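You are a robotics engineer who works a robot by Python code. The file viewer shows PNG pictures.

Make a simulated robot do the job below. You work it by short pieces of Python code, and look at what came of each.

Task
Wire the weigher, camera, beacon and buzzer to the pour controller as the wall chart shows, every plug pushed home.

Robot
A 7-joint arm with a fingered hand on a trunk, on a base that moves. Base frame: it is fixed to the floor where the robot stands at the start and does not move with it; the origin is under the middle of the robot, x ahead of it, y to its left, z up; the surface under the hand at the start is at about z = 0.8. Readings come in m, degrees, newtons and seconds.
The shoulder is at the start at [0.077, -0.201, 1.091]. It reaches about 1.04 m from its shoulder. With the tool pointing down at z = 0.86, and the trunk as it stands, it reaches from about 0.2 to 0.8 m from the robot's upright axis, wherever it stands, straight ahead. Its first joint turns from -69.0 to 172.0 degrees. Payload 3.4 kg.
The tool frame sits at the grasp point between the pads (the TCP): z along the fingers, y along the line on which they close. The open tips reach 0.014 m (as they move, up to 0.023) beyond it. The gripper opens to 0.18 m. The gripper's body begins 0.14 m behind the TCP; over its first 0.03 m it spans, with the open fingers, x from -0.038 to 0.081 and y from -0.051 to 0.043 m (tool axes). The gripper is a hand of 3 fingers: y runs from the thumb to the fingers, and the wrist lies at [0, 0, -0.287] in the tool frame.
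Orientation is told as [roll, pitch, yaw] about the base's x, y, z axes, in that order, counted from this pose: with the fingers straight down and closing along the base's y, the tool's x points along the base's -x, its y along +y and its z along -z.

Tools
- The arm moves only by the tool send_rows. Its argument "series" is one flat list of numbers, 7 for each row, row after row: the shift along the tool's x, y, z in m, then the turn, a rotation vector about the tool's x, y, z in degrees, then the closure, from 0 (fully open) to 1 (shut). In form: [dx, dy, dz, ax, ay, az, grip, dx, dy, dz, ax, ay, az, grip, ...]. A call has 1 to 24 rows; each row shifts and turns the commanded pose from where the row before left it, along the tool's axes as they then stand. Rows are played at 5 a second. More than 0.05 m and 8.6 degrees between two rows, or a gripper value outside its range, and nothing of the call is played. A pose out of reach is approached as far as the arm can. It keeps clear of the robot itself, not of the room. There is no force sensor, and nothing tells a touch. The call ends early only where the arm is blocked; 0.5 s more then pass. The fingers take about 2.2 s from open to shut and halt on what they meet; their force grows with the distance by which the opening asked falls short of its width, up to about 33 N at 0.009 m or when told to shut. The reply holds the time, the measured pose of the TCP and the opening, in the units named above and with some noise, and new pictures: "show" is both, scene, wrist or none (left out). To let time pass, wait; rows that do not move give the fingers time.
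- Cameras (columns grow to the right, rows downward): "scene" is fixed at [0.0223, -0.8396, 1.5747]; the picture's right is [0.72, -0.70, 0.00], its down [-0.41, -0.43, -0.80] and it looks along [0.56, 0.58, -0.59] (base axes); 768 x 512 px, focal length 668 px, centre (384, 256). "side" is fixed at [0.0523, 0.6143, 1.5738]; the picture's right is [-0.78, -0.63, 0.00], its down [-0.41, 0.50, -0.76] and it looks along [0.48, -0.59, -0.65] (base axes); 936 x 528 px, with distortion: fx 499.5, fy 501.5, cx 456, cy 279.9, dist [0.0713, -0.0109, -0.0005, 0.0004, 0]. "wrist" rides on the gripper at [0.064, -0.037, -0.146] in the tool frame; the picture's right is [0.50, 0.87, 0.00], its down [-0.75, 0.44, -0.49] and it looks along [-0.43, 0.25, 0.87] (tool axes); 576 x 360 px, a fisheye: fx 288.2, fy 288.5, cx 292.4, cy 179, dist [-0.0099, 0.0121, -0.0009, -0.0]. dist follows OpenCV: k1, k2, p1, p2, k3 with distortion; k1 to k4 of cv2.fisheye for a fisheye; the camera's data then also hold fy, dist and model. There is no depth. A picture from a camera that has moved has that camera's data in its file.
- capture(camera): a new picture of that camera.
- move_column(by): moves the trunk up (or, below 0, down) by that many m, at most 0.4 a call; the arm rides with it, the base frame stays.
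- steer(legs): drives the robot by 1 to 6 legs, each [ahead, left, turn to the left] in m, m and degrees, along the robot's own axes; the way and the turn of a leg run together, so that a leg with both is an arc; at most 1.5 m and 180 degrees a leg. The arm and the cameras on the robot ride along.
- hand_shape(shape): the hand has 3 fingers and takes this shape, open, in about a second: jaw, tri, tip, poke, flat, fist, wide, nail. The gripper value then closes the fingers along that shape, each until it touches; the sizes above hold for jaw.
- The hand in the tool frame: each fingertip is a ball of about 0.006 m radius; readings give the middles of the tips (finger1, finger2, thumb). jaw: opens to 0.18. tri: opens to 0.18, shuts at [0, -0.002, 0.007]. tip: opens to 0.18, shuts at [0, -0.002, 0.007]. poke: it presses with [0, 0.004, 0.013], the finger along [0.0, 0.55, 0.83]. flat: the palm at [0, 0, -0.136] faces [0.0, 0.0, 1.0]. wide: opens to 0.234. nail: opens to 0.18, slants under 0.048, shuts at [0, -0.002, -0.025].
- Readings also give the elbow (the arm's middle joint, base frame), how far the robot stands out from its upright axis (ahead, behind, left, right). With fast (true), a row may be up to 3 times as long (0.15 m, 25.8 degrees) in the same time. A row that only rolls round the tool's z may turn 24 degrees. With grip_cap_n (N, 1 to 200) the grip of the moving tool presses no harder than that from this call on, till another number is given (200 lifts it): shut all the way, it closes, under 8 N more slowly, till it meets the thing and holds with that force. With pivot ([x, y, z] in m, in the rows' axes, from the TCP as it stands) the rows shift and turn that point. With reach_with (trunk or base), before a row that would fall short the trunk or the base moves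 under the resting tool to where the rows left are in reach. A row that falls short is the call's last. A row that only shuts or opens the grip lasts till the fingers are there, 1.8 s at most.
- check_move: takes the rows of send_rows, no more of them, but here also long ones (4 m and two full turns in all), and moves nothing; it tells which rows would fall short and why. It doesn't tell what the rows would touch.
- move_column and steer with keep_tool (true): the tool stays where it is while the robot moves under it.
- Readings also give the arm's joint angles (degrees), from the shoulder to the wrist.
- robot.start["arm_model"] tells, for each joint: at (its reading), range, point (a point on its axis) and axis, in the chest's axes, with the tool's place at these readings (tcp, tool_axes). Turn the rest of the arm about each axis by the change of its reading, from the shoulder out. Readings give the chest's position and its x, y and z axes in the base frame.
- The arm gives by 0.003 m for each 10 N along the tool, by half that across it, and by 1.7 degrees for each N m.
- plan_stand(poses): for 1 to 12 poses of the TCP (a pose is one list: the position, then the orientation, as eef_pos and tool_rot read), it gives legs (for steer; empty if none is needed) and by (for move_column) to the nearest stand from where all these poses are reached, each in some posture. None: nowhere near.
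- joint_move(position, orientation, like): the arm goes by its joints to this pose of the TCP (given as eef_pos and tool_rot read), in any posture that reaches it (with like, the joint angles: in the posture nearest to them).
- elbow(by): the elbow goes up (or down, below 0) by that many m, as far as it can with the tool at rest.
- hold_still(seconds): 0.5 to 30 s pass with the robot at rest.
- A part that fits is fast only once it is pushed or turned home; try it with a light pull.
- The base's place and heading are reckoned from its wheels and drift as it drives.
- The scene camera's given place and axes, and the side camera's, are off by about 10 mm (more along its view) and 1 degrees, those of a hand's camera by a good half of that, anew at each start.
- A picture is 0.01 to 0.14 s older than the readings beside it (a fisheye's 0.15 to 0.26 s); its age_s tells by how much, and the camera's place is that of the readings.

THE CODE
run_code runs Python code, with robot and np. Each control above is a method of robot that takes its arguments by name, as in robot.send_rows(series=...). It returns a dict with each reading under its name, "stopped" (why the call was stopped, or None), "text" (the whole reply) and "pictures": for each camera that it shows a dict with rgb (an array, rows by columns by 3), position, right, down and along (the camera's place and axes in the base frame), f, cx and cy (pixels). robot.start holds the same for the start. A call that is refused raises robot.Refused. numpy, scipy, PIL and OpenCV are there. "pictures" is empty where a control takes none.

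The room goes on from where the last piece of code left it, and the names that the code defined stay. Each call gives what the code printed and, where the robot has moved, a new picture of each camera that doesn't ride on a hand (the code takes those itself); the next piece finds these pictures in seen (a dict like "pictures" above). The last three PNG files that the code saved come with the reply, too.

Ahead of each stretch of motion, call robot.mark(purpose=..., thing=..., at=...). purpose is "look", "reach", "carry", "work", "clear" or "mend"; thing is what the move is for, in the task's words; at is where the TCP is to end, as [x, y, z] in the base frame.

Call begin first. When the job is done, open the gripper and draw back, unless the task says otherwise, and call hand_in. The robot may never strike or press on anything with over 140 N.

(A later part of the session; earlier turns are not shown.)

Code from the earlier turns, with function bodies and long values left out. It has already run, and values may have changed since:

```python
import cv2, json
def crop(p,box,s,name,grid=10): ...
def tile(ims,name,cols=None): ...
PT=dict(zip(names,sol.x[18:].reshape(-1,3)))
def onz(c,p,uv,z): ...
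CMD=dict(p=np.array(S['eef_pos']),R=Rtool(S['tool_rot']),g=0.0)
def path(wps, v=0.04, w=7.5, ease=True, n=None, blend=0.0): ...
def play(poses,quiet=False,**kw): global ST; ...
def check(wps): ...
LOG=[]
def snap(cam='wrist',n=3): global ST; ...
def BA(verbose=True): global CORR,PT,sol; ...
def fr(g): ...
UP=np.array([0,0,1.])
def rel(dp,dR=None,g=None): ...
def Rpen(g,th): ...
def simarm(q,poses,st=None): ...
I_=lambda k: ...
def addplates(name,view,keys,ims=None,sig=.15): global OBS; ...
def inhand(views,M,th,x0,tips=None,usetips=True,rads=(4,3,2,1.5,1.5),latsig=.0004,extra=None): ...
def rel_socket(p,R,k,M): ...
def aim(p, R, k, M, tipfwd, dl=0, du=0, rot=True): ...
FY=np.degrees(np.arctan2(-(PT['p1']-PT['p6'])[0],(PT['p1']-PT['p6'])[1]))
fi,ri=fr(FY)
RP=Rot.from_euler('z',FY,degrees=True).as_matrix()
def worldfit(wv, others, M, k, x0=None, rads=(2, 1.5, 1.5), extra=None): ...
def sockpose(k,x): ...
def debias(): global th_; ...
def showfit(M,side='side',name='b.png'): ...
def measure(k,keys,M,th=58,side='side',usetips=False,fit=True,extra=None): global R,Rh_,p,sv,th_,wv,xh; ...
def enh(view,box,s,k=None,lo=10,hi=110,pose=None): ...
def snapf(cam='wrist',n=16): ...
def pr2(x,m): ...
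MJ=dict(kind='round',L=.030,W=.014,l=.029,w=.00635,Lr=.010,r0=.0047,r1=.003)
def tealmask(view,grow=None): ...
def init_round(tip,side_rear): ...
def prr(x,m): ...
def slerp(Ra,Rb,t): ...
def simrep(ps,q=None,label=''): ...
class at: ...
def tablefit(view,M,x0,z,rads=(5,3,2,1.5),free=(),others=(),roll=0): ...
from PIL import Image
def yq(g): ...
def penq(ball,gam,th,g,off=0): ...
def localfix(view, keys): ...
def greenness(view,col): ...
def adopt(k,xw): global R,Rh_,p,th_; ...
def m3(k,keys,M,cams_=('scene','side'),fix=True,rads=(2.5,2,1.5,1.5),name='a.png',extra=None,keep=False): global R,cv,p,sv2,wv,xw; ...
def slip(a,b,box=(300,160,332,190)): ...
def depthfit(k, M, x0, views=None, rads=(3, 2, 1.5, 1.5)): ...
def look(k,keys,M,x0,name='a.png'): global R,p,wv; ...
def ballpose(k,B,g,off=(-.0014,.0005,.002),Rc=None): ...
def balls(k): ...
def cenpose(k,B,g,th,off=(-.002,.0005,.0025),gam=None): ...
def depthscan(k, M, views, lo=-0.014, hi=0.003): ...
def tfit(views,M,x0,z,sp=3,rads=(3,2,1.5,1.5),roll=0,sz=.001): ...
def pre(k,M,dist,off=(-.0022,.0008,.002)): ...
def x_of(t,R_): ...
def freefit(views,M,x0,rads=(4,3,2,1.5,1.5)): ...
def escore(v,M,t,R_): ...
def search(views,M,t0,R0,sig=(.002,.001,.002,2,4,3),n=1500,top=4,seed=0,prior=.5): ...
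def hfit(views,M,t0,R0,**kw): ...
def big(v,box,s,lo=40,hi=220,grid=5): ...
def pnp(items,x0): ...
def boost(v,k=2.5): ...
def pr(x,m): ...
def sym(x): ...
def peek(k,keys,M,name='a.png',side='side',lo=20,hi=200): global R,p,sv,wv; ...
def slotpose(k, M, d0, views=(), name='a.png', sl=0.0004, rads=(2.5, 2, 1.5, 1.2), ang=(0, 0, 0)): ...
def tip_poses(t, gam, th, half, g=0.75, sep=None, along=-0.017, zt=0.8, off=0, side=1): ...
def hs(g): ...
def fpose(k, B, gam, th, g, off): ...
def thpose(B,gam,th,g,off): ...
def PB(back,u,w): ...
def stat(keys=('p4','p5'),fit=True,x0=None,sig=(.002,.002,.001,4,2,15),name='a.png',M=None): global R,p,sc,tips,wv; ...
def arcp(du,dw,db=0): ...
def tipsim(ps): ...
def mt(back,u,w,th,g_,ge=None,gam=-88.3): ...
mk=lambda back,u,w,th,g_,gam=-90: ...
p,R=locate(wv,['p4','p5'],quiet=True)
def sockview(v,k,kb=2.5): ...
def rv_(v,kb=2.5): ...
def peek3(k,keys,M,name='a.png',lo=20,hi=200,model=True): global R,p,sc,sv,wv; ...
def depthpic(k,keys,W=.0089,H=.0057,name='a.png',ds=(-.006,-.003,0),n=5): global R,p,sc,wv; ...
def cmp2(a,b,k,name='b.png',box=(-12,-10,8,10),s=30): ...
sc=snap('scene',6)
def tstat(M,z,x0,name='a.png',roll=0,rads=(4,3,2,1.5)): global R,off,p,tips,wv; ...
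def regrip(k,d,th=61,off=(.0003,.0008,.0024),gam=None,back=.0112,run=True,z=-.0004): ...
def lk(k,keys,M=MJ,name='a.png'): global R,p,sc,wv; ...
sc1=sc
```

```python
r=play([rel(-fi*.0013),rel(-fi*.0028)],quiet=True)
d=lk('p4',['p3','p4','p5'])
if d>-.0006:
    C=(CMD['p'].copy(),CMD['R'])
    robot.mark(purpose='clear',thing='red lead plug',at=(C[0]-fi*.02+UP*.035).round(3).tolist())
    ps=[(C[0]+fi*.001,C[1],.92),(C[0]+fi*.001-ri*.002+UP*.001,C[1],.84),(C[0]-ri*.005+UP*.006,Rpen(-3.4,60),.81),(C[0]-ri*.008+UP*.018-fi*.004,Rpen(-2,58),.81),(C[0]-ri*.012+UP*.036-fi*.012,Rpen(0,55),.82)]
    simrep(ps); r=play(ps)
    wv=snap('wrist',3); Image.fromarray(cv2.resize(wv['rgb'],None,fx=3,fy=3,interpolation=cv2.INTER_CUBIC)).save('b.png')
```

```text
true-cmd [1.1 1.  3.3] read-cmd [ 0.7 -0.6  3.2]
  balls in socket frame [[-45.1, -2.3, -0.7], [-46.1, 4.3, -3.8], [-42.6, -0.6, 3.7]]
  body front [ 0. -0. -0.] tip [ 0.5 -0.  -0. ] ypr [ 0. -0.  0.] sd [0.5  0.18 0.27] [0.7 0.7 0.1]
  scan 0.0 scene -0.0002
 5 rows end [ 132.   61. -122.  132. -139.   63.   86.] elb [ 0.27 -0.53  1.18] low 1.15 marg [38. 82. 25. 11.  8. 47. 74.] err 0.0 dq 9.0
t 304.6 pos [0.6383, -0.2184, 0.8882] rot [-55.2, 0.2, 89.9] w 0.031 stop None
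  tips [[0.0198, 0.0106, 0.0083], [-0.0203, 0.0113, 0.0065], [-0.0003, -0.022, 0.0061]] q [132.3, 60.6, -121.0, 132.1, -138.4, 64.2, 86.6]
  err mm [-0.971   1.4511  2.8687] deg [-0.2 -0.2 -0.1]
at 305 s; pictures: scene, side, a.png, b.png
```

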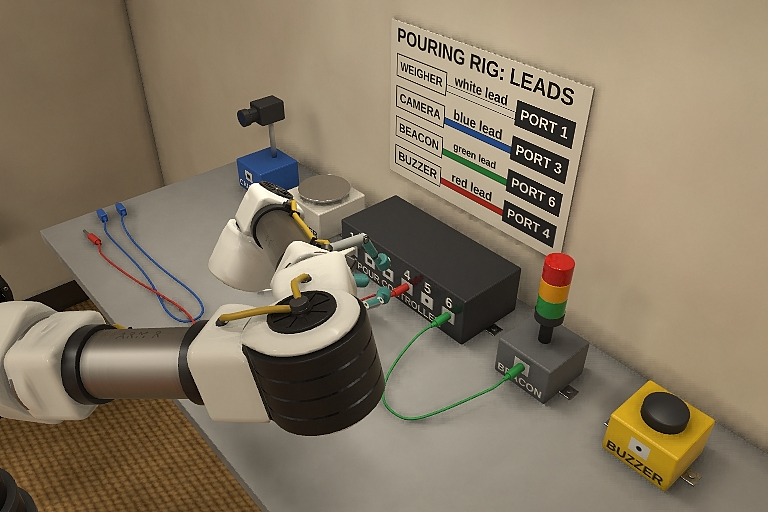

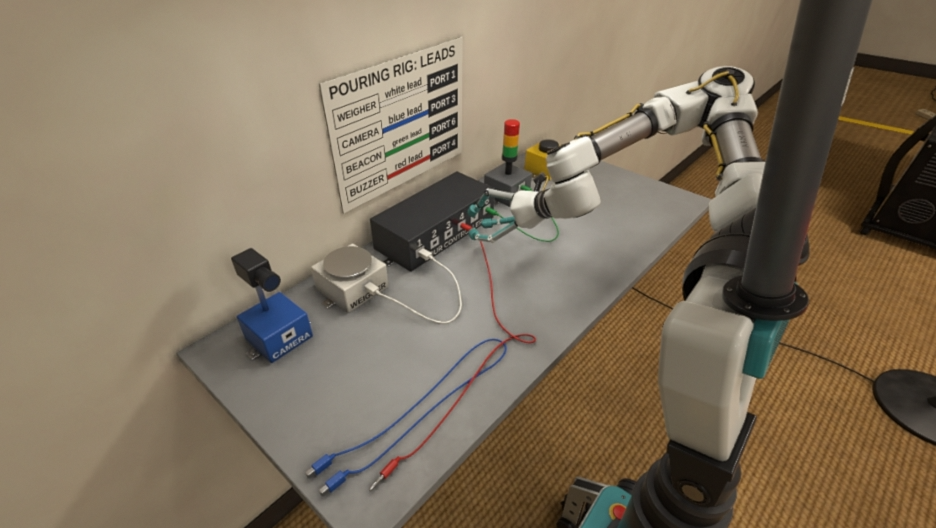

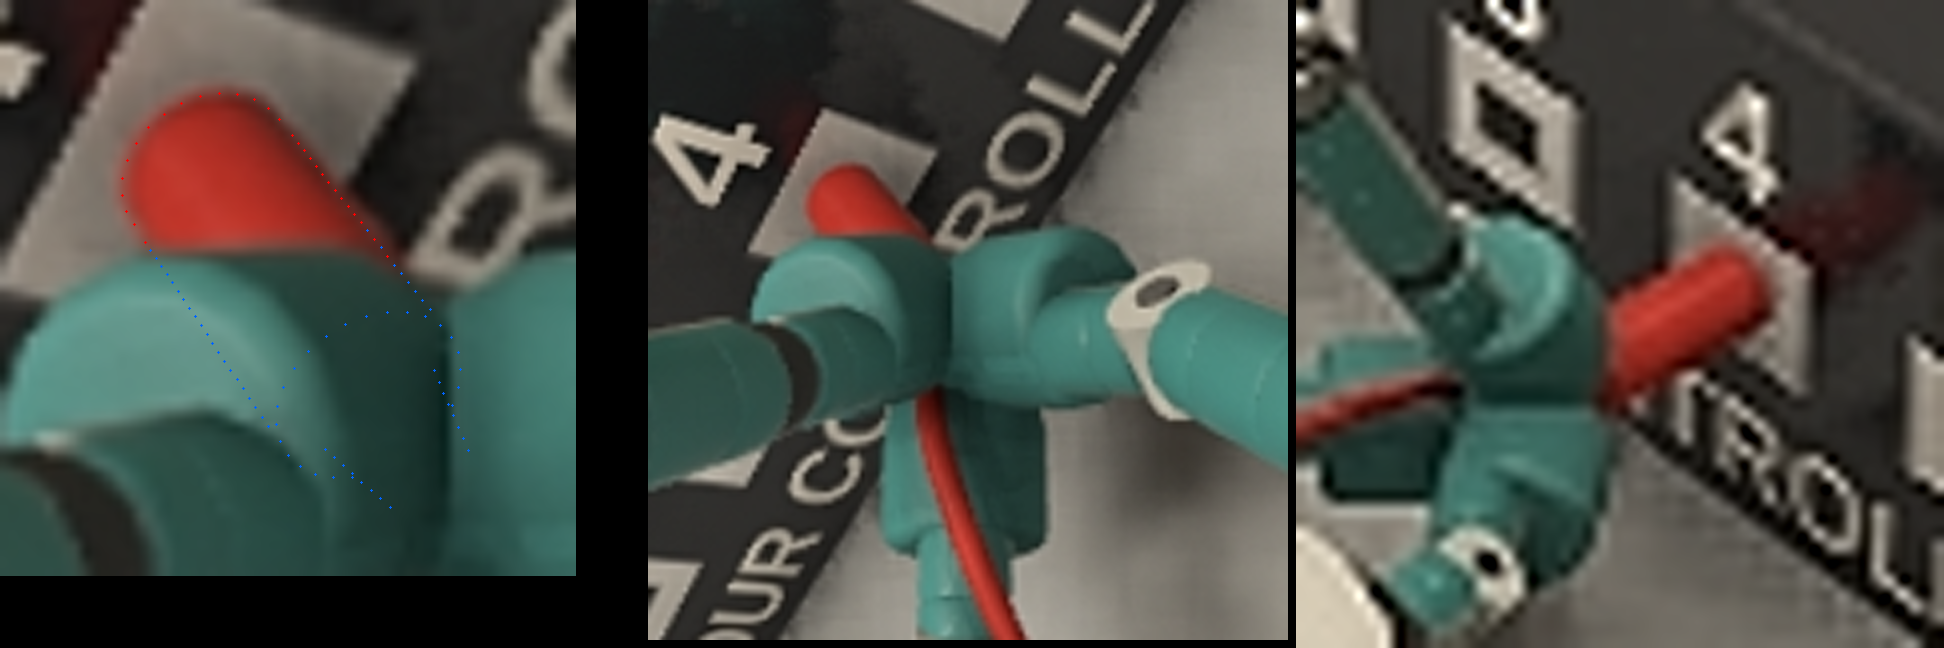

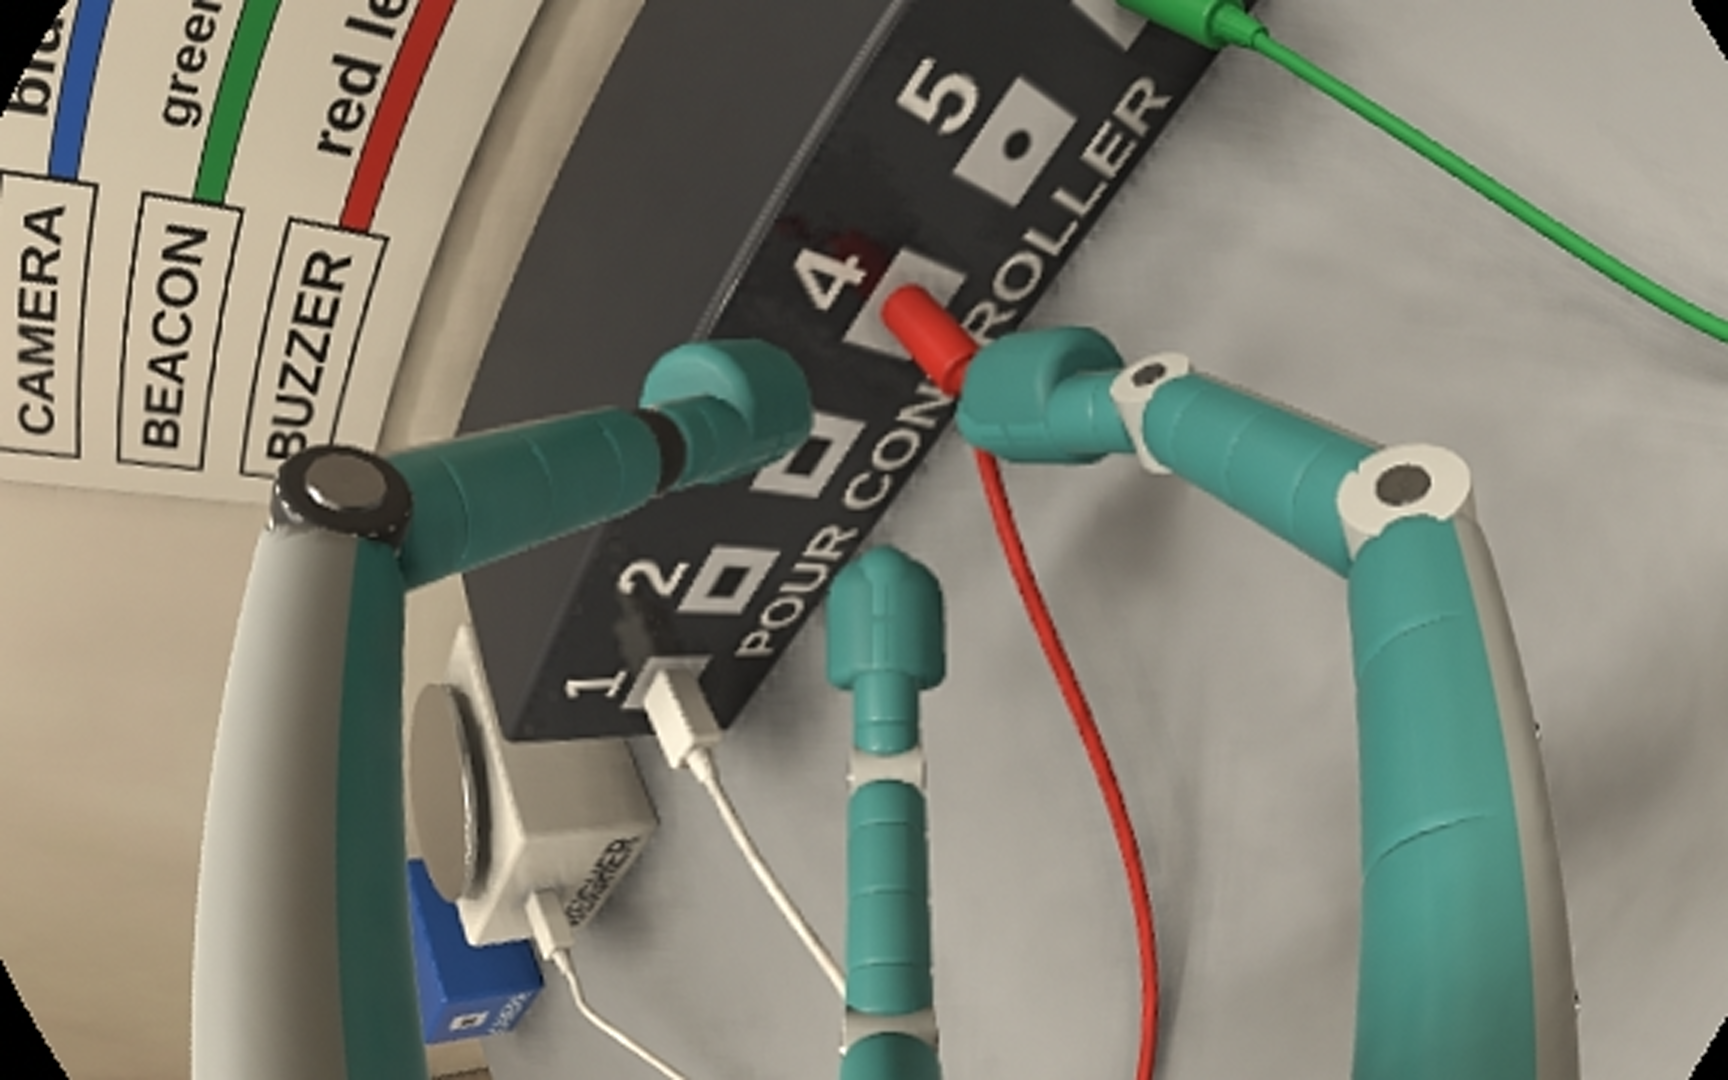

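```python
cand=[v for v in LOG if v['cam']=='wrist' and v['position'][1]>.15 and v['position'][0]<.47 and v['id']>270]; print([(v['id'],v['position'].round(3)) for v in cand])
xr,ims=tfit([cand[0],cand[-1]],MJ,np.array([0.3994,0.3584,0.8066,90.7,0,0]),.8066,rads=(5,3,2,1.5),sz=.0004); tile(ims,'a.png')
t=xr[:3].copy(); fB,rB=fr(xr[3]); off=np.array([-.0008,.001,.0036])
gp=penq(PB(22.5,1,6.2),xr[3],52,.86,off); pg=penq(PB(26,1,32),xr[3],52,.84,off)
W=[(np.array([.60,-.12,.925]),Rpen(14,52),.83),(np.array([.53,.05,.935]),Rpen(42,51),.83),(np.array([.43,.26,.885]),Rpen(78,52),.83),pg]
ps=path(W,v=.043,w=7,blend=1.3,ease=True)
with at(pg): ps+=path([gp],n=4)
q=simrep(ps); PS=ps
pz=(PT['pZ']-fi*.065+UP*.003,Rpen(FY,54),.94)
with at(gp):
    ps2=path([(gp[0]+[0,-.004,.03],gp[1],.94),(np.array([.44,.25,.90]),Rpen(75,52),.94),(np.array([.54,.02,.94]),Rpen(38,50),.94),(np.array([.58,-.22,.96]),Rpen(10,49),.94),(np.array([.57,-.52,.93]),Rpen(-3,51),.94),(pz[0]-fi*.025+UP*.012,Rpen(FY,53),.94),pz],v=.045,w=7,blend=1.4)
q2=simrep(ps2,q); o=simarm(q,ps2)
for a,b in list(zip(o,ps2))[::3]: print(b[0].round(2),a[0].round(),a[1][3].round(2),a[1][5].round(2))
with at(pz): simrep(path([cenpose('pZ',(-.055,0,0),.99,61),cenpose('pZ',(-.03,0,0),.99,61)]),q2)
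```

```text
[(280, array([0.423, 0.246, 0.967])), (283, array([0.425, 0.244, 0.938])), (284, array([0.422, 0.244, 0.931])), (285, array([0.422, 0.24 , 0.963]))]
  plug [ 0.4001  0.3585  0.8069 91.1587  1.6581 -0.    ] sd [0.08 0.33 0.37] [0.2 0.7 0.1]
 21 rows end [ 127.   -4. -124.  104. -111.    1.   44.] elb [ 0.43 -0.15  1.23] low 1.18 marg [33. 18. 21.  9. 27. 53. 87.] err 0.0 dq 9.0
 28 rows end [ 152.  108. -136.   82.  -83.   40.  -26.] elb [ 0.03 -0.57  1.  ] low 1.14 marg [ 18.  19.  11.   9.  46.  54. 106.] err 0.0 dq 14.0
[0.4  0.33 0.83] [ 131.   -4. -125.  104. -110.   -2.   45.] [ 0.42 -0.15  1.26] [0.41 0.11 1.01]
[0.44 0.25 0.89] [ 125.   17. -110.  119. -115.   24.   49.] [ 0.43 -0.29  1.23] [0.38 0.03 1.07]
[0.49 0.13 0.92] [ 129.   33. -108.  129. -118.   38.   61.] [ 0.39 -0.38  1.23] [ 0.37 -0.05  1.1 ]
[0.54 0.01 0.94] [ 134.   46. -110.  134. -116.   48.   66.] [ 0.33 -0.46  1.23] [ 0.36 -0.12  1.12]
[ 0.56 -0.11  0.95] [ 140.   63. -115.  135. -113.   54.   61.] [ 0.25 -0.53  1.2 ] [ 0.36 -0.2   1.14]
[ 0.58 -0.24  0.96] [ 145.   79. -119.  133. -111.   61.   52.] [ 0.16 -0.57  1.14] [ 0.36 -0.28  1.14]
[ 0.57 -0.37  0.94] [ 147.   99. -119.  126. -109.   61.   30.] [ 0.07 -0.59  1.05] [ 0.36 -0.39  1.13]
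[ 0.57 -0.5   0.93] [ 146.  109. -117.  115. -105.   59.   11.] [ 0.02 -0.57  1.  ] [ 0.35 -0.49  1.11]
[ 0.58 -0.62  0.89] [ 146.  112. -122.   96.  -95.   50.  -12.] [ 0.01 -0.57  0.99] [ 0.35 -0.61  1.06]
[ 0.61 -0.68  0.85] [ 152.  108. -136.   82.  -83.   40.  -26.] [ 0.03 -0.57  1.  ] [ 0.38 -0.67  1.02]
 4 rows end [ 146.  104. -142.   80.  -63.   24.  -41.] elb [ 0.05 -0.58  1.02] low None marg [ 12.  35.   3.  62.  82.  77. 131.] err 0.0 dq 14.0
at 305 s; pictures: a.png
```

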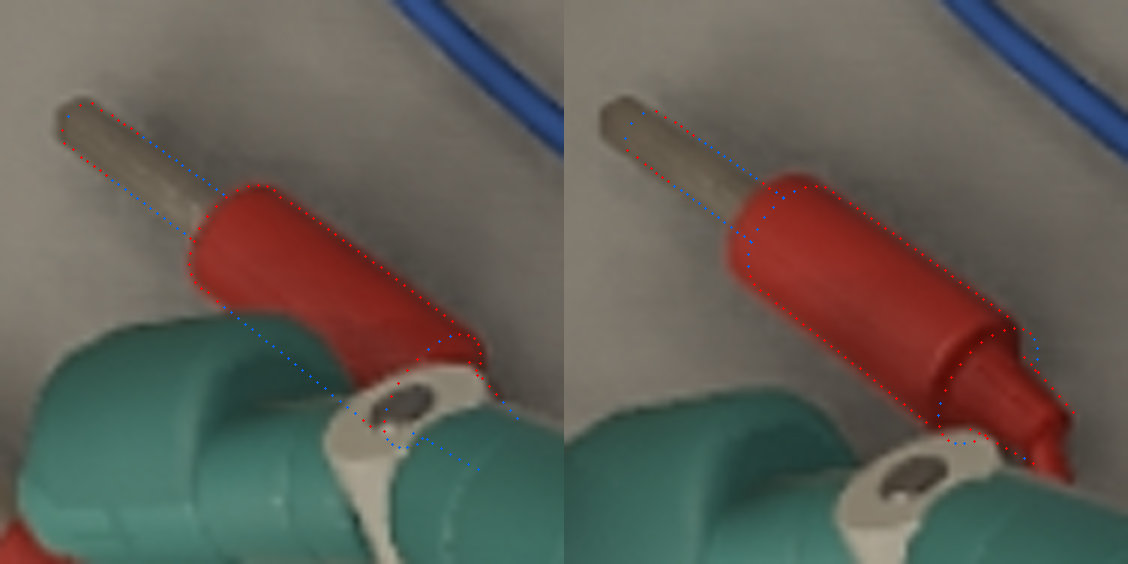

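```python
robot.mark(purpose='reach',thing='red lead, other plug',at=gp[0].round(3).tolist())
r=play(PS); x=tstat(MJ,.8066,xr,rads=(6,4,3,2,1.5))
```

```text
t 309.4 pos [0.4005, 0.3388, 0.8178] rot [-52.1, -0.2, -178.9] w 0.0258 stop None
  tips [[0.016, 0.0076, 0.0069], [-0.0172, 0.0087, 0.007], [-0.0001, -0.0189, 0.0062]] q [128.0, -3.5, -123.1, 104.1, -108.1, 1.2, 40.9]
  err mm [0.1749 2.7634 3.4519] deg [ 0.1   0.2  -0.06]
off [-0.0003  0.0021  0.0039]
  plug [ 0.3996  0.3606  0.8068 90.5326 -1.5057 -0.    ] sd [0.19 0.35 0.36] [0.3 0.5 0.1]
tips in plug frame [[-21.5, -16.2, 1.8], [-22.4, 17.0, 1.0], [-5.4, -0.0, 22.7]] z [0.808  0.8072 0.8294]
at 309 s; pictures: scene, side, a.png
```

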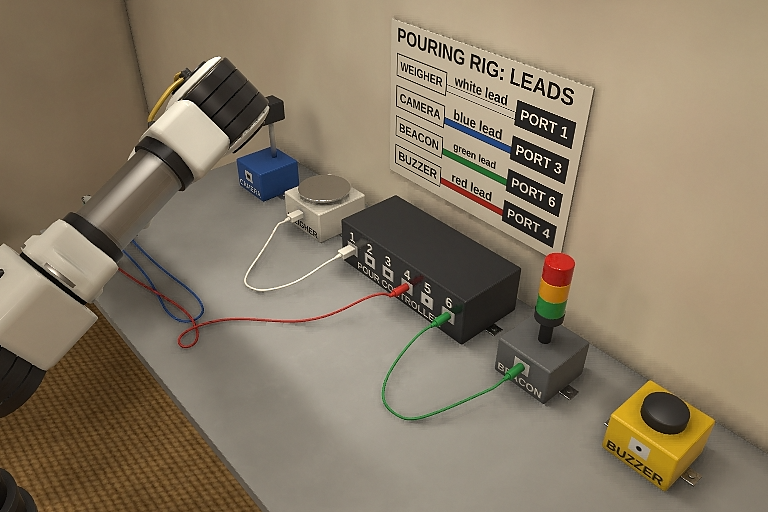

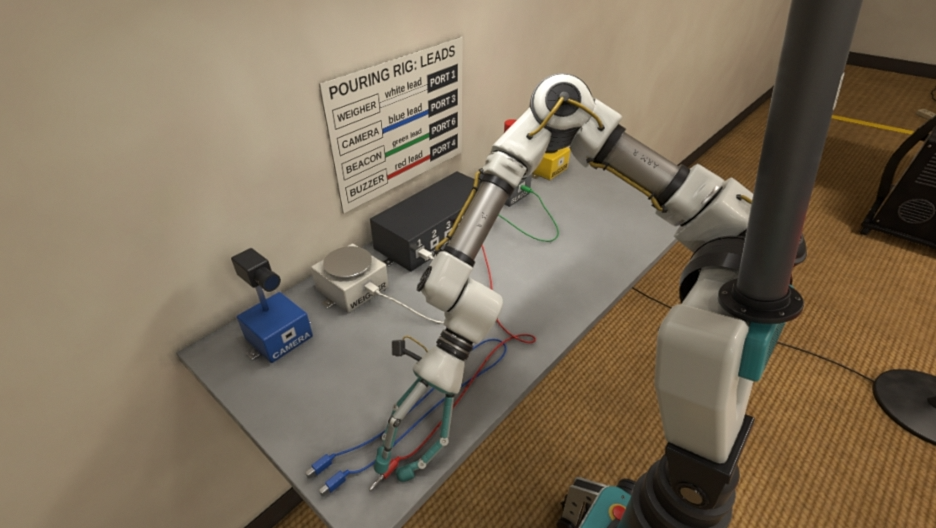

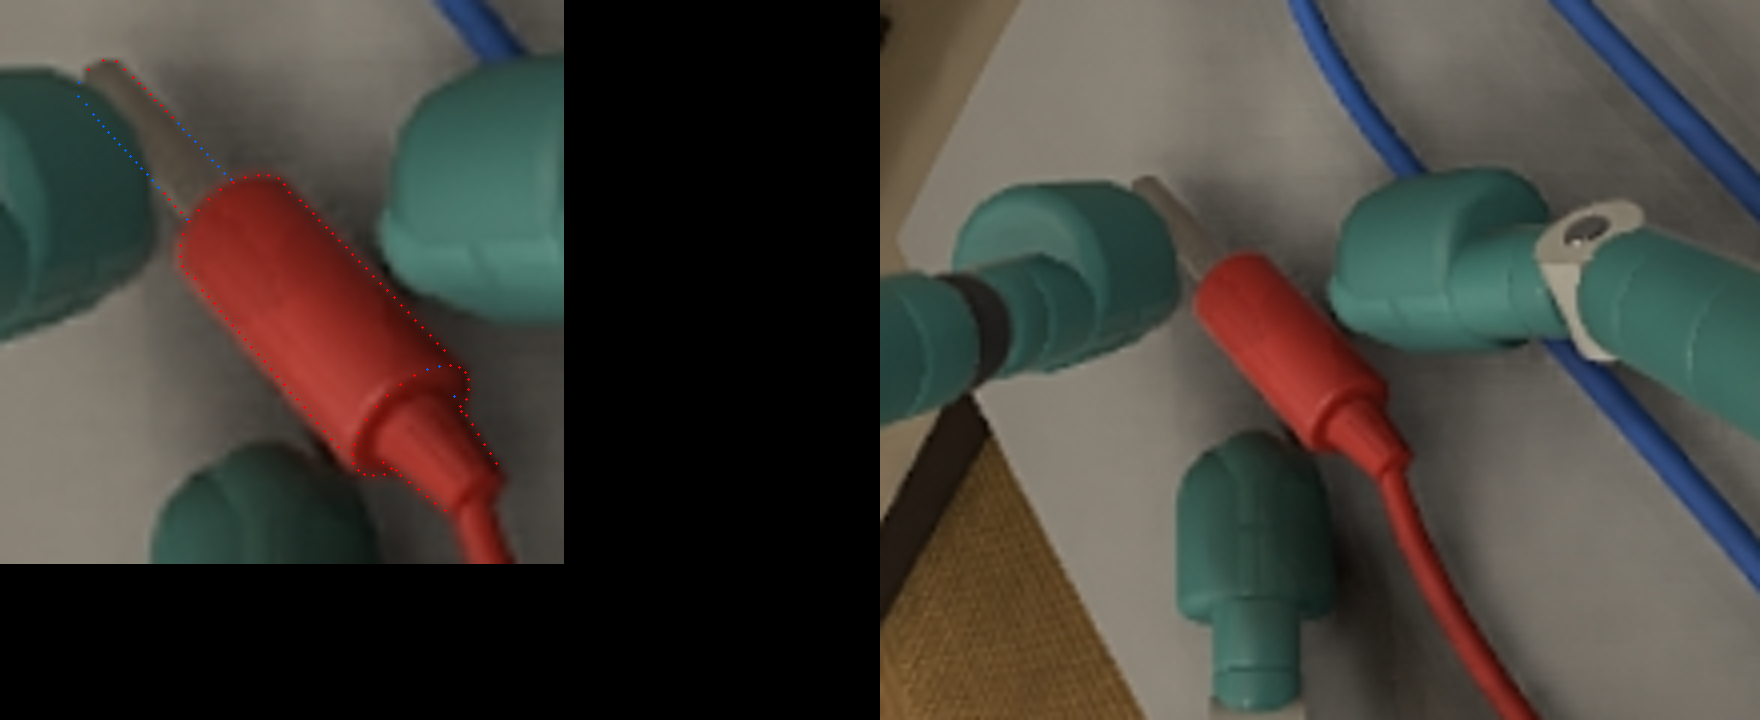

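```python
t=x[:3].copy(); fB,rB=fr(x[3])
ps=[penq(PB(22.5,.9,5.6),90.8,52,g_,off) for g_ in (.875,.905,.935,.94,.94,.94)]
r=play(ps,grip_cap_n=7,quiet=True); w_a=snap('wrist',3)
robot.mark(purpose='carry',thing='red lead plug to the buzzer',at=pz[0].round(3).tolist())
r=play(path([rel([0,-.003,.03])],n=4))
wv=snap('wrist',6); slip(w_a,wv)
xh,th_,Rh_,ims=inhand(wv,MJ,52,np.array([.024,0,-.007,0,1,0])); debias(); tile(ims+[crop(wv,(200,70,420,250),4,None,0)],'a.png')
g_=CMD['g']; pa=pre('pZ',MJ,.022,off=(-.0005,.0005,.002))
W=[(np.array([.44,.25,.90]),Rpen(75,52),g_),(np.array([.53,.02,.95]),Rpen(38,50),g_),(np.array([.565,-.22,.97]),Rpen(10,48),g_),(np.array([.56,-.52,.94]),Rpen(-3,51),g_),(pa[0]-fi*.02+UP*.014,Rpen(FY,53),g_),pa]
PS=path(W,v=.042,w=7,blend=1.4); q=simrep(PS); print(check(PS[:24])[:200])
```

```text
t 313.4 pos [0.3997, 0.3328, 0.842] rot [-52.0, -0.2, -179.3] w 0.0152 stop None
  tips [[0.0101, 0.0039, 0.0056], [-0.0104, 0.0037, 0.0056], [-0.0005, -0.0089, 0.0051]] q [133.8, -3.9, -124.4, 105.7, -105.0, -1.7, 42.6]
  err mm [0.4928 1.2121 1.7912] deg [-0.   0.2 -0.1]
  plug shift in wrist picture px [-0.25  0.75]
in hand [23.01 -0.13 -8.25] [-0.9  2.   0. ] sd [0.57 0.29 0.64] [0.3 0.4 0.1]
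 balls in plug frame [[-20.9, -10.3, 1.0], [-21.1, 10.2, 1.2], [-13.9, 0.4, 11.6]]
 29 rows end [ 152.  110. -134.   82.  -83.   43.  -29.] elb [ 0.03 -0.57  0.99] low 1.14 marg [ 18.  24.  13.   7.  47.  50. 107.] err 0.0 dq 11.0
every row is in reach
fingertips at the last pose, as now bent (base frame): [[0.565, -0.564, 0.921], [0.567, -0.542, 0.92], [0.573, -0.553, 0.931]]
at 313 s; pictures: scene, side, a.png
```

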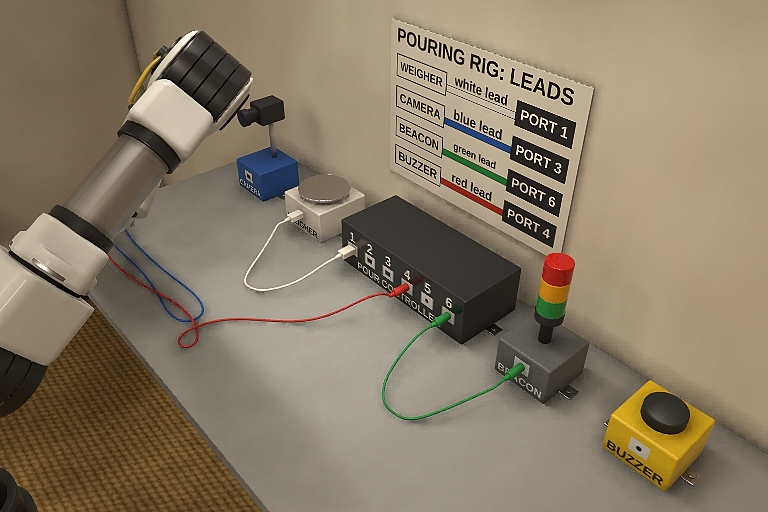

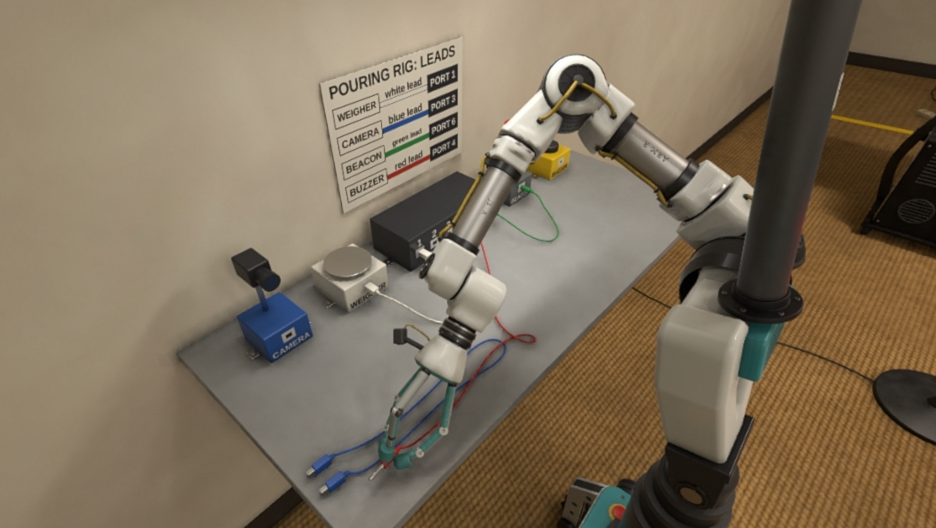

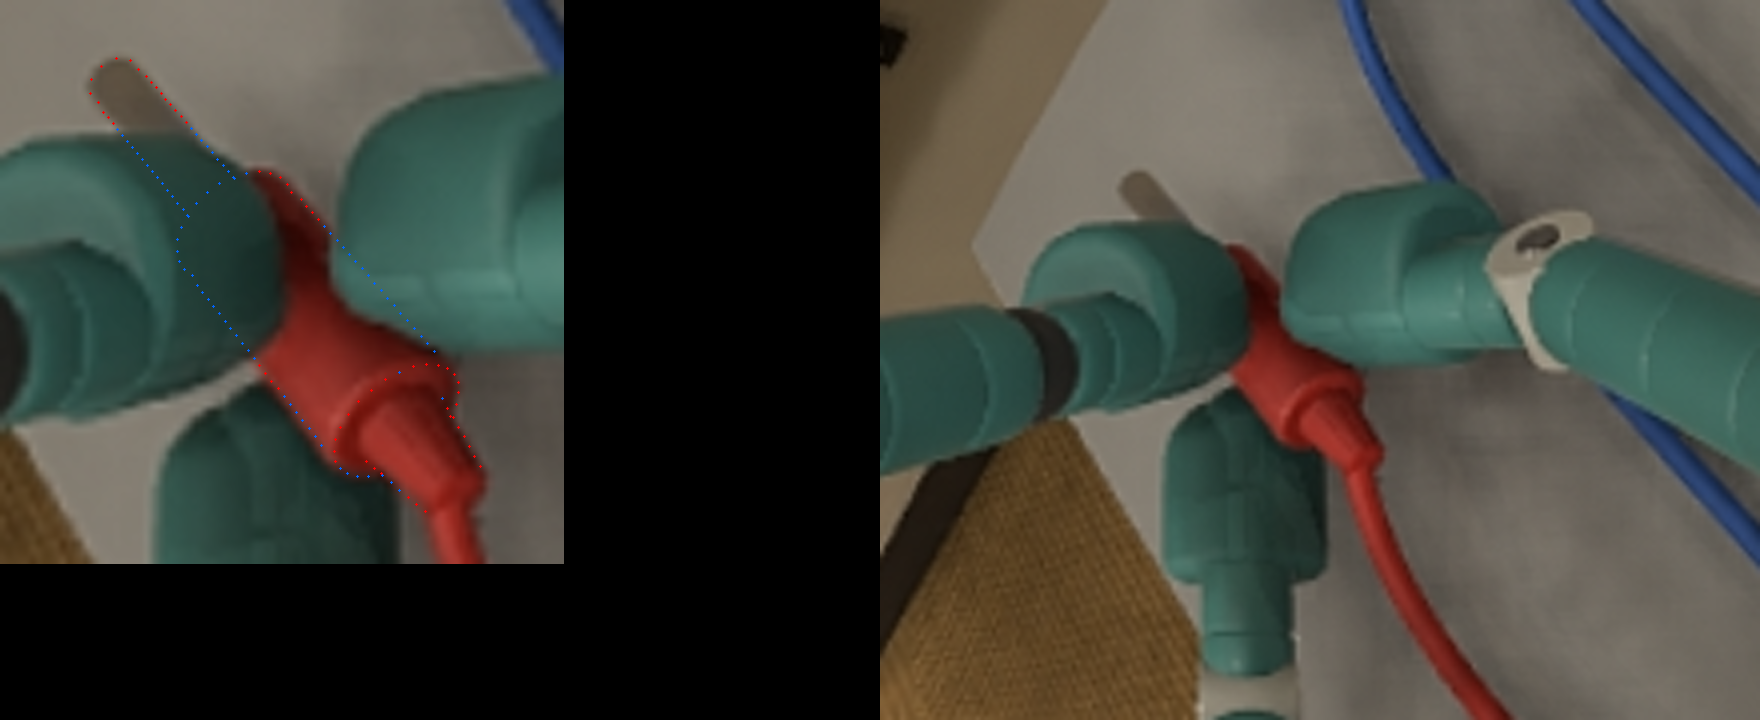

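```python
sv=snap('side',3); print('stand base',onz('side',sv,(925,395),0.),'treadmill',onz('side',sv,(865,228),0.))
w_a=wv; r=play(PS[:21]); wv=snap('wrist',3); slip(w_a,wv)
Image.fromarray(cv2.resize(wv['rgb'],None,fx=3,fy=3,interpolation=cv2.INTER_CUBIC)).save('b.png')
```

```text
stand base [-0.5544 -1.3915  0.    ] treadmill [-0.2253 -2.4815  0.    ]
t 318.2 pos [0.5585, -0.4367, 0.9526] rot [-50.2, 0.3, 90.6] w 0.014 stop None
  tips [[0.0101, 0.0039, 0.0056], [-0.0104, 0.0037, 0.0056], [0.0005, -0.0074, 0.0055]] q [145.5, 105.8, -113.9, 123.9, -106.2, 64.6, 20.7]
  err mm [-2.9029 -0.8736  4.1826] deg [-0.23 -0.04 -0.05]
  plug shift in wrist picture px [ 0.25 -0.5 ]
at 318 s; pictures: scene, side, b.png
```

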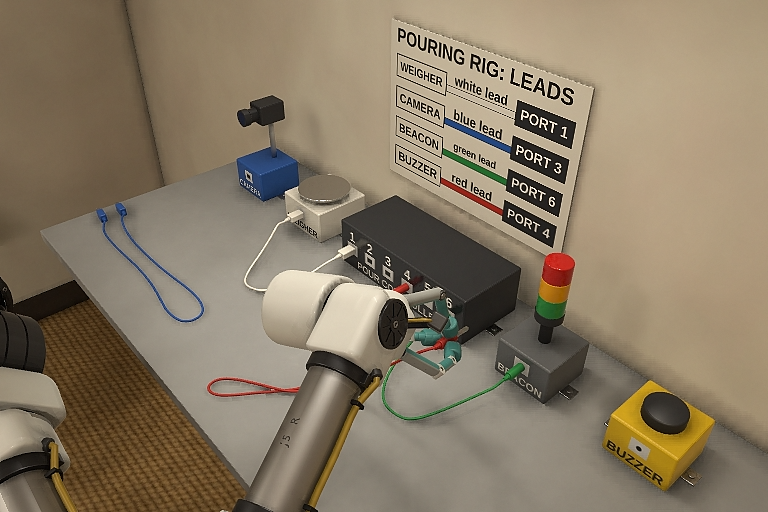

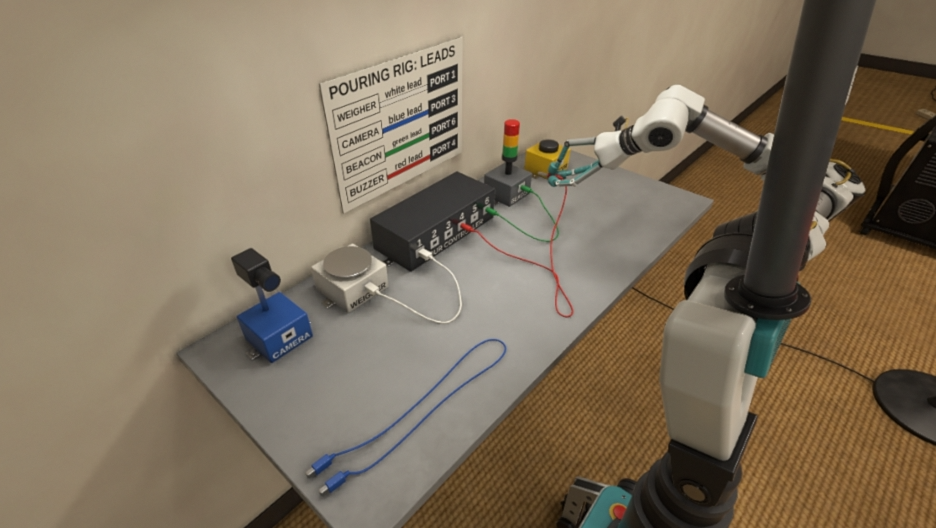

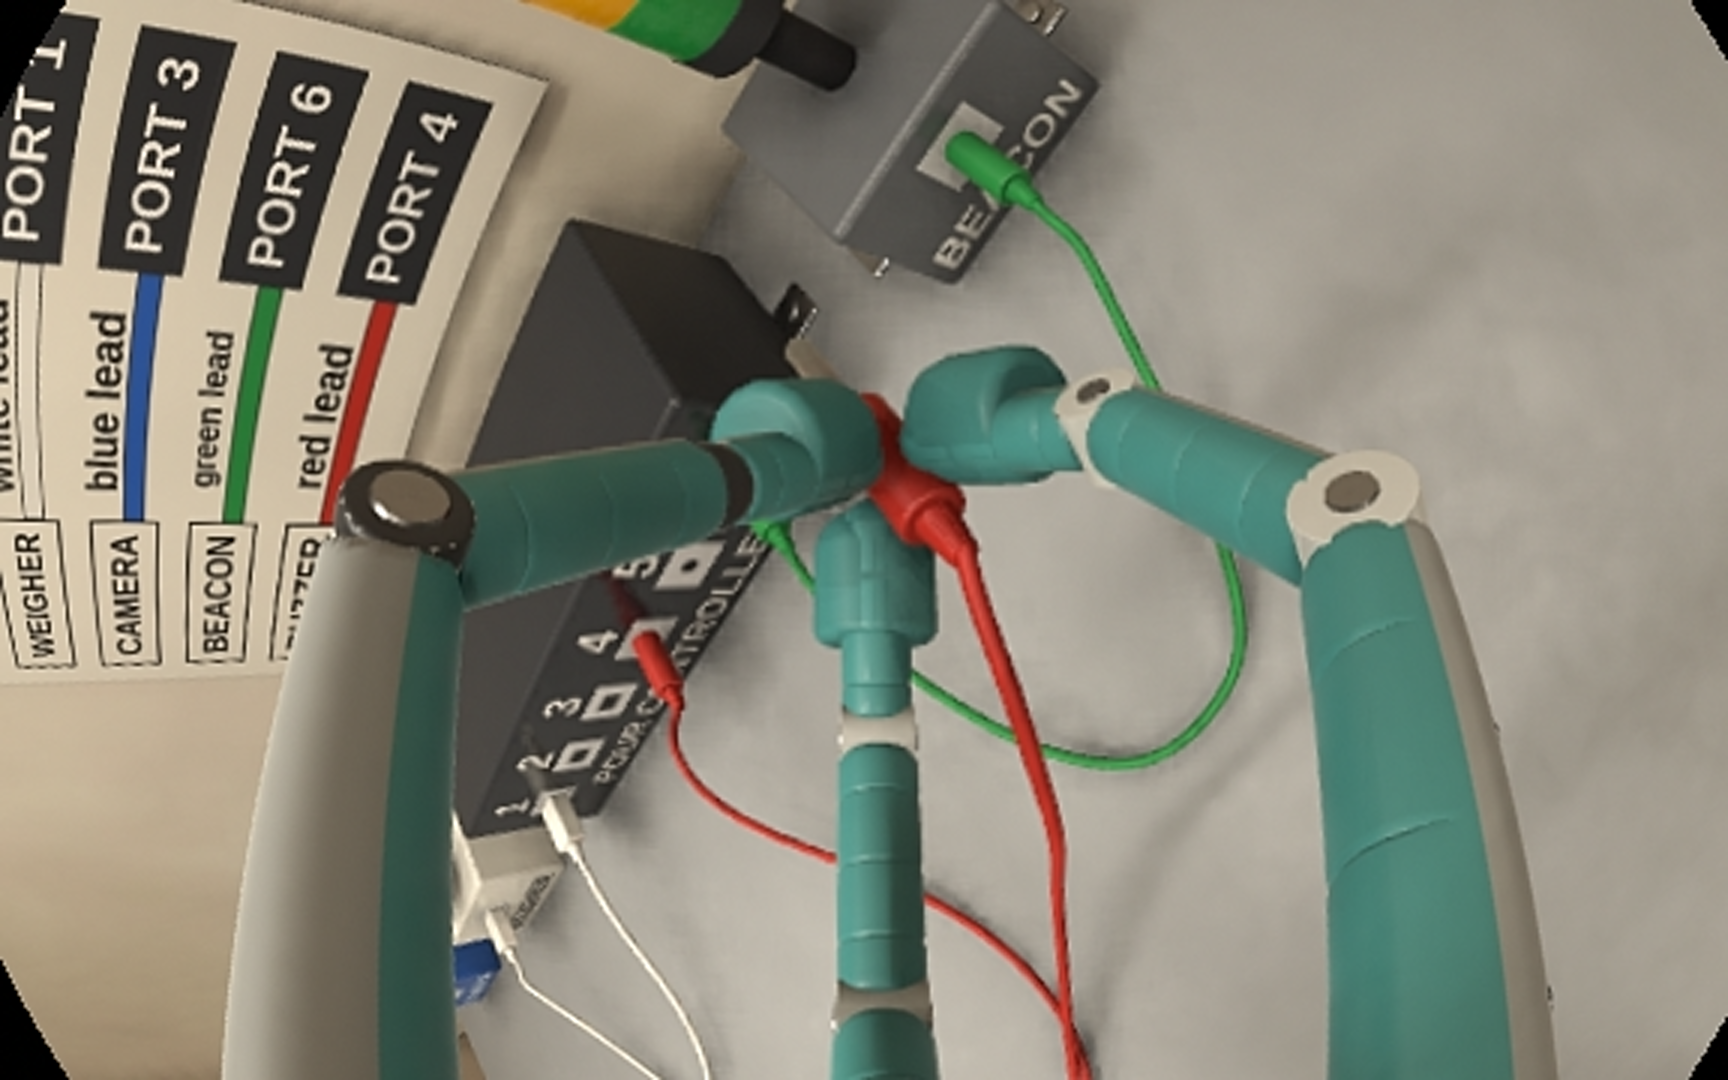

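```python
ps=path(W[3:],v=.042,w=7,blend=1.2); simrep(ps); r=play(ps)
wv=snap('wrist',8); slip(w_a,wv); ims=[]
old=PT['pZ'].copy(); addplates('wZ1',wv,['pZ'],ims); tile(ims+[cv2.resize(wv['rgb'],None,fx=2,fy=2,interpolation=cv2.INTER_CUBIC)],'b.png')
```

```text
9 rows end [ 150.  108. -135.   82.  -82.   40.  -28.] elb [ 0.03 -0.58  1.  ] low None marg [ 20.  35.  12.  23.  58.  52. 144.] err 0.0 dq 7.0
t 320.7 pos [0.6015, -0.6858, 0.8537] rot [-53.9, 0.5, 87.0] w 0.013 stop None
  tips [[0.0113, 0.0036, 0.0071], [-0.0104, 0.0037, 0.0056], [-0.0003, -0.0068, 0.0051]] q [141.7, 107.1, -129.1, 83.7, -80.1, 38.0, -27.2]
  err mm [-1.6182 -1.2823  2.7478] deg [-0.49  0.11 -0.11]
  plug shift in wrist picture px [0.75 0.  ]
wZ1 pZ [246.67 102.76] d [-4.  -0.3  3.4] along -5.2 hole -0.5 n 92
at 321 s; pictures: scene, side
```

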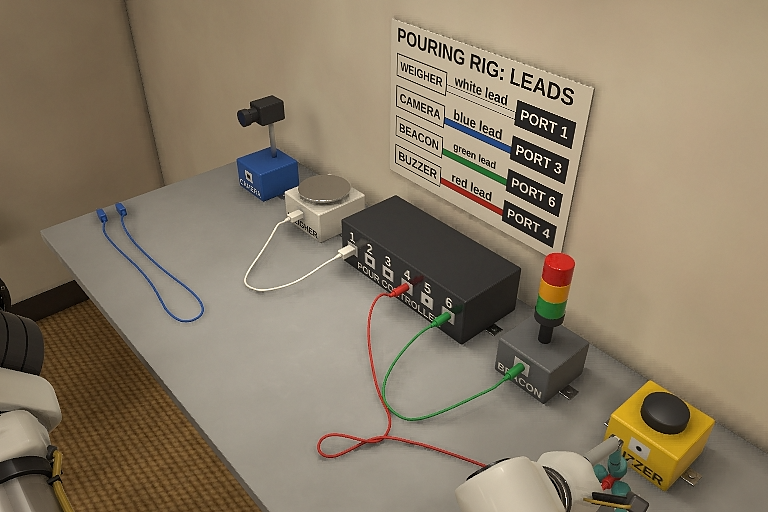

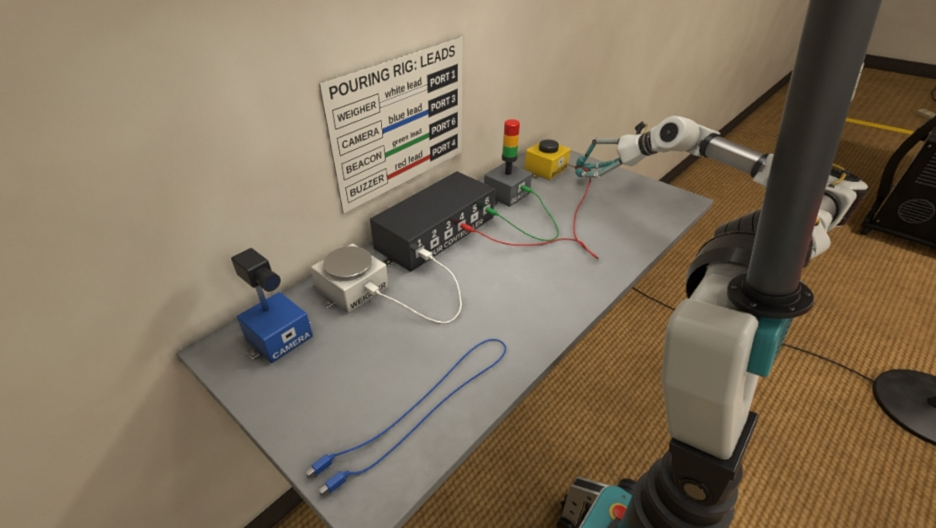

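```python
tile([ims[0],crop(wv,(180,50,400,220),5,None,0)],'b.png')
PTold={k:v.copy() for k,v in PT.items()}; BA(False); print({k:((PT[k]-PTold[k])*1e3).round(1) for k in ('pZ','pB','p3','pK')},PT['pZ'])
oth=m3('pZ',['pZ'],MJ); balls('pZ')
```

```text
{'pZ': array([-0.1,  0.6,  0.4]), 'pB': array([-0.1,  0.2,  0.2]), 'p3': array([-0.1,  0.1,  0.2]), 'pK': array([-0.2, -0.2,  0.2])} [ 0.6742 -0.6887  0.8474]
  true-cmd (f,l,u) [-1.3 -1.7  1.7] read-cmd [-1.2 -1.4  1.9]
  rigid:  tip in socket frame (fwd,left,up) mm [-22.69  -2.96  -0.86] yaw,pitch,roll [-0.2  0.2 -0.4]
  body front [-51.57  -3.83  -1.22] tip [-23.67  -3.51  -3.46] ypr [ 0.7  4.6 -0. ] sd [0.28 0.14 0.28] [0.2 0.4 0.1]
  balls in socket frame [[-68.8, -13.5, -1.8], [-70.3, 8.2, -1.1], [-64.4, -1.8, 7.7]]
at 321 s; pictures: a.png
```

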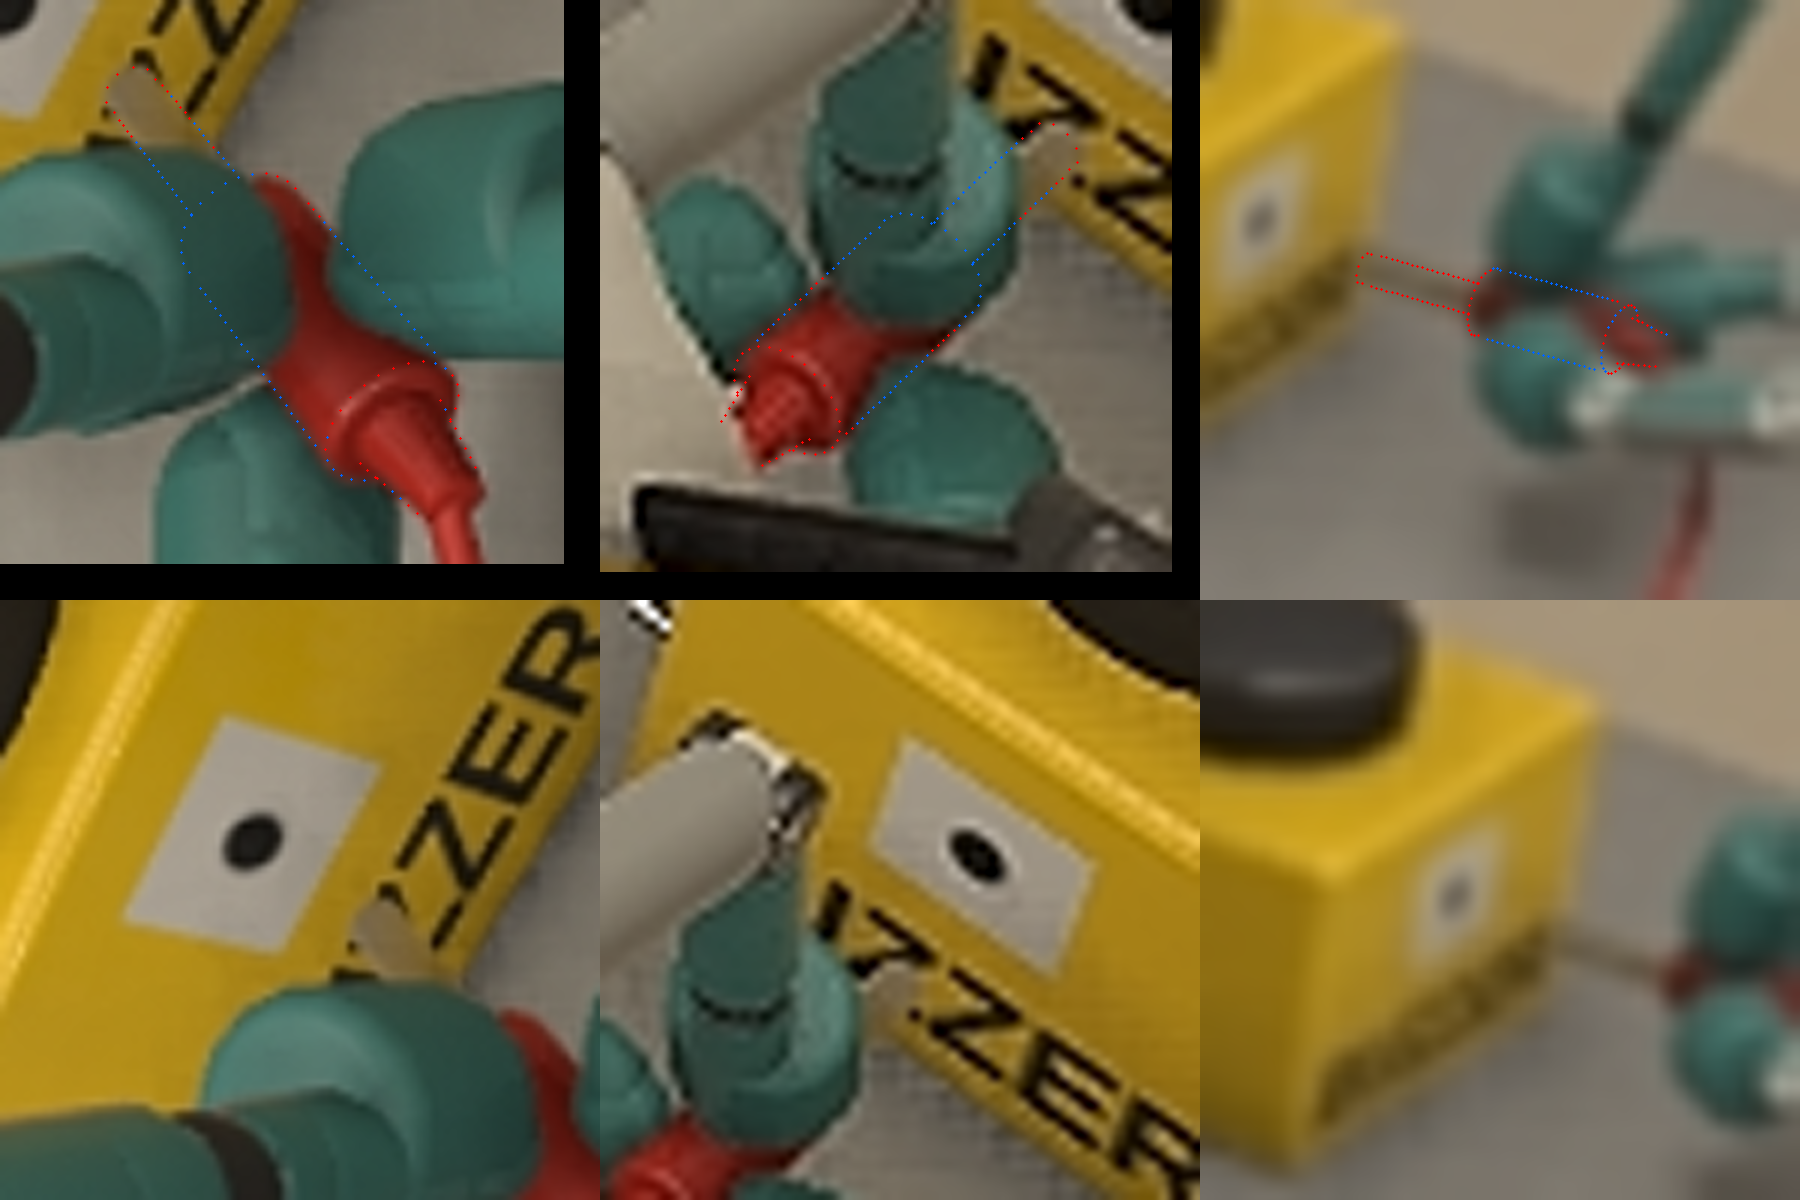

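```python
for v in oth: localfix(v,['pZ'])
xw,ims=worldfit(wv,oth,MJ,'pZ',rads=(2,1.5,1.5)); adopt('pZ',xw)
pa=aim(p,R,'pZ',MJ,-.004); print(((pa[0]-CMD['p'])@RP*1e3).round(1)); ps=path([pa],n=5); simrep(ps)
robot.mark(purpose='carry',thing='red lead plug to the buzzer',at=pa[0].round(3).tolist())
w_a=wv; r=play(ps,quiet=True); oth=m3('pZ',['pZ'],MJ,keep=True); slip(w_a,wv)
for v in oth: localfix(v,['pZ'])
xw,ims=worldfit(wv,oth,MJ,'pZ',rads=(2,1.5,1.5))
```

```text
scene pZ [0.45 0.33] 92
   side pZ [-0.25 -0.29] 75
  body front [-51.15  -3.42  -1.8 ] tip [-23.24  -3.2   -3.99] ypr [ 0.5  4.5 -0. ] sd [0.31 0.14 0.31] [0.2 0.4 0.1]
[18.7  3.6  0.1]
 5 rows end [ 146.  106. -138.   82.  -74.   30.  -32.] elb [ 0.03 -0.58  1.01] low None marg [ 24.  41.   9.  62.  87.  79. 140.] err 0.0 dq 2.0
  true-cmd (f,l,u) [-2.4 -0.4  3.2] read-cmd [-2.6 -0.1  3. ]
  rigid:  tip in socket frame (fwd,left,up) mm [-5.08  1.35  1.61] yaw,pitch,roll [ 0.  -0.   0.2]
  body front [-33.58   1.21   1.22] tip [-5.59  0.75  1.35] ypr [-0.9 -0.3  0. ] sd [0.3  0.14 0.3 ] [0.2 0.3 0.1]
  plug shift in wrist picture px [-0.5  0. ]
   scene pZ [0.51 0.31] 87
   side pZ [-0.11 -0.42] 67
  body front [-32.13   2.06  -0.04] tip [-4.14  1.58  0.42] ypr [-1.  -0.9 -0. ] sd [0.35 0.15 0.33] [0.2 0.4 0.1]
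at 323 s; pictures: scene, side, a.png
```

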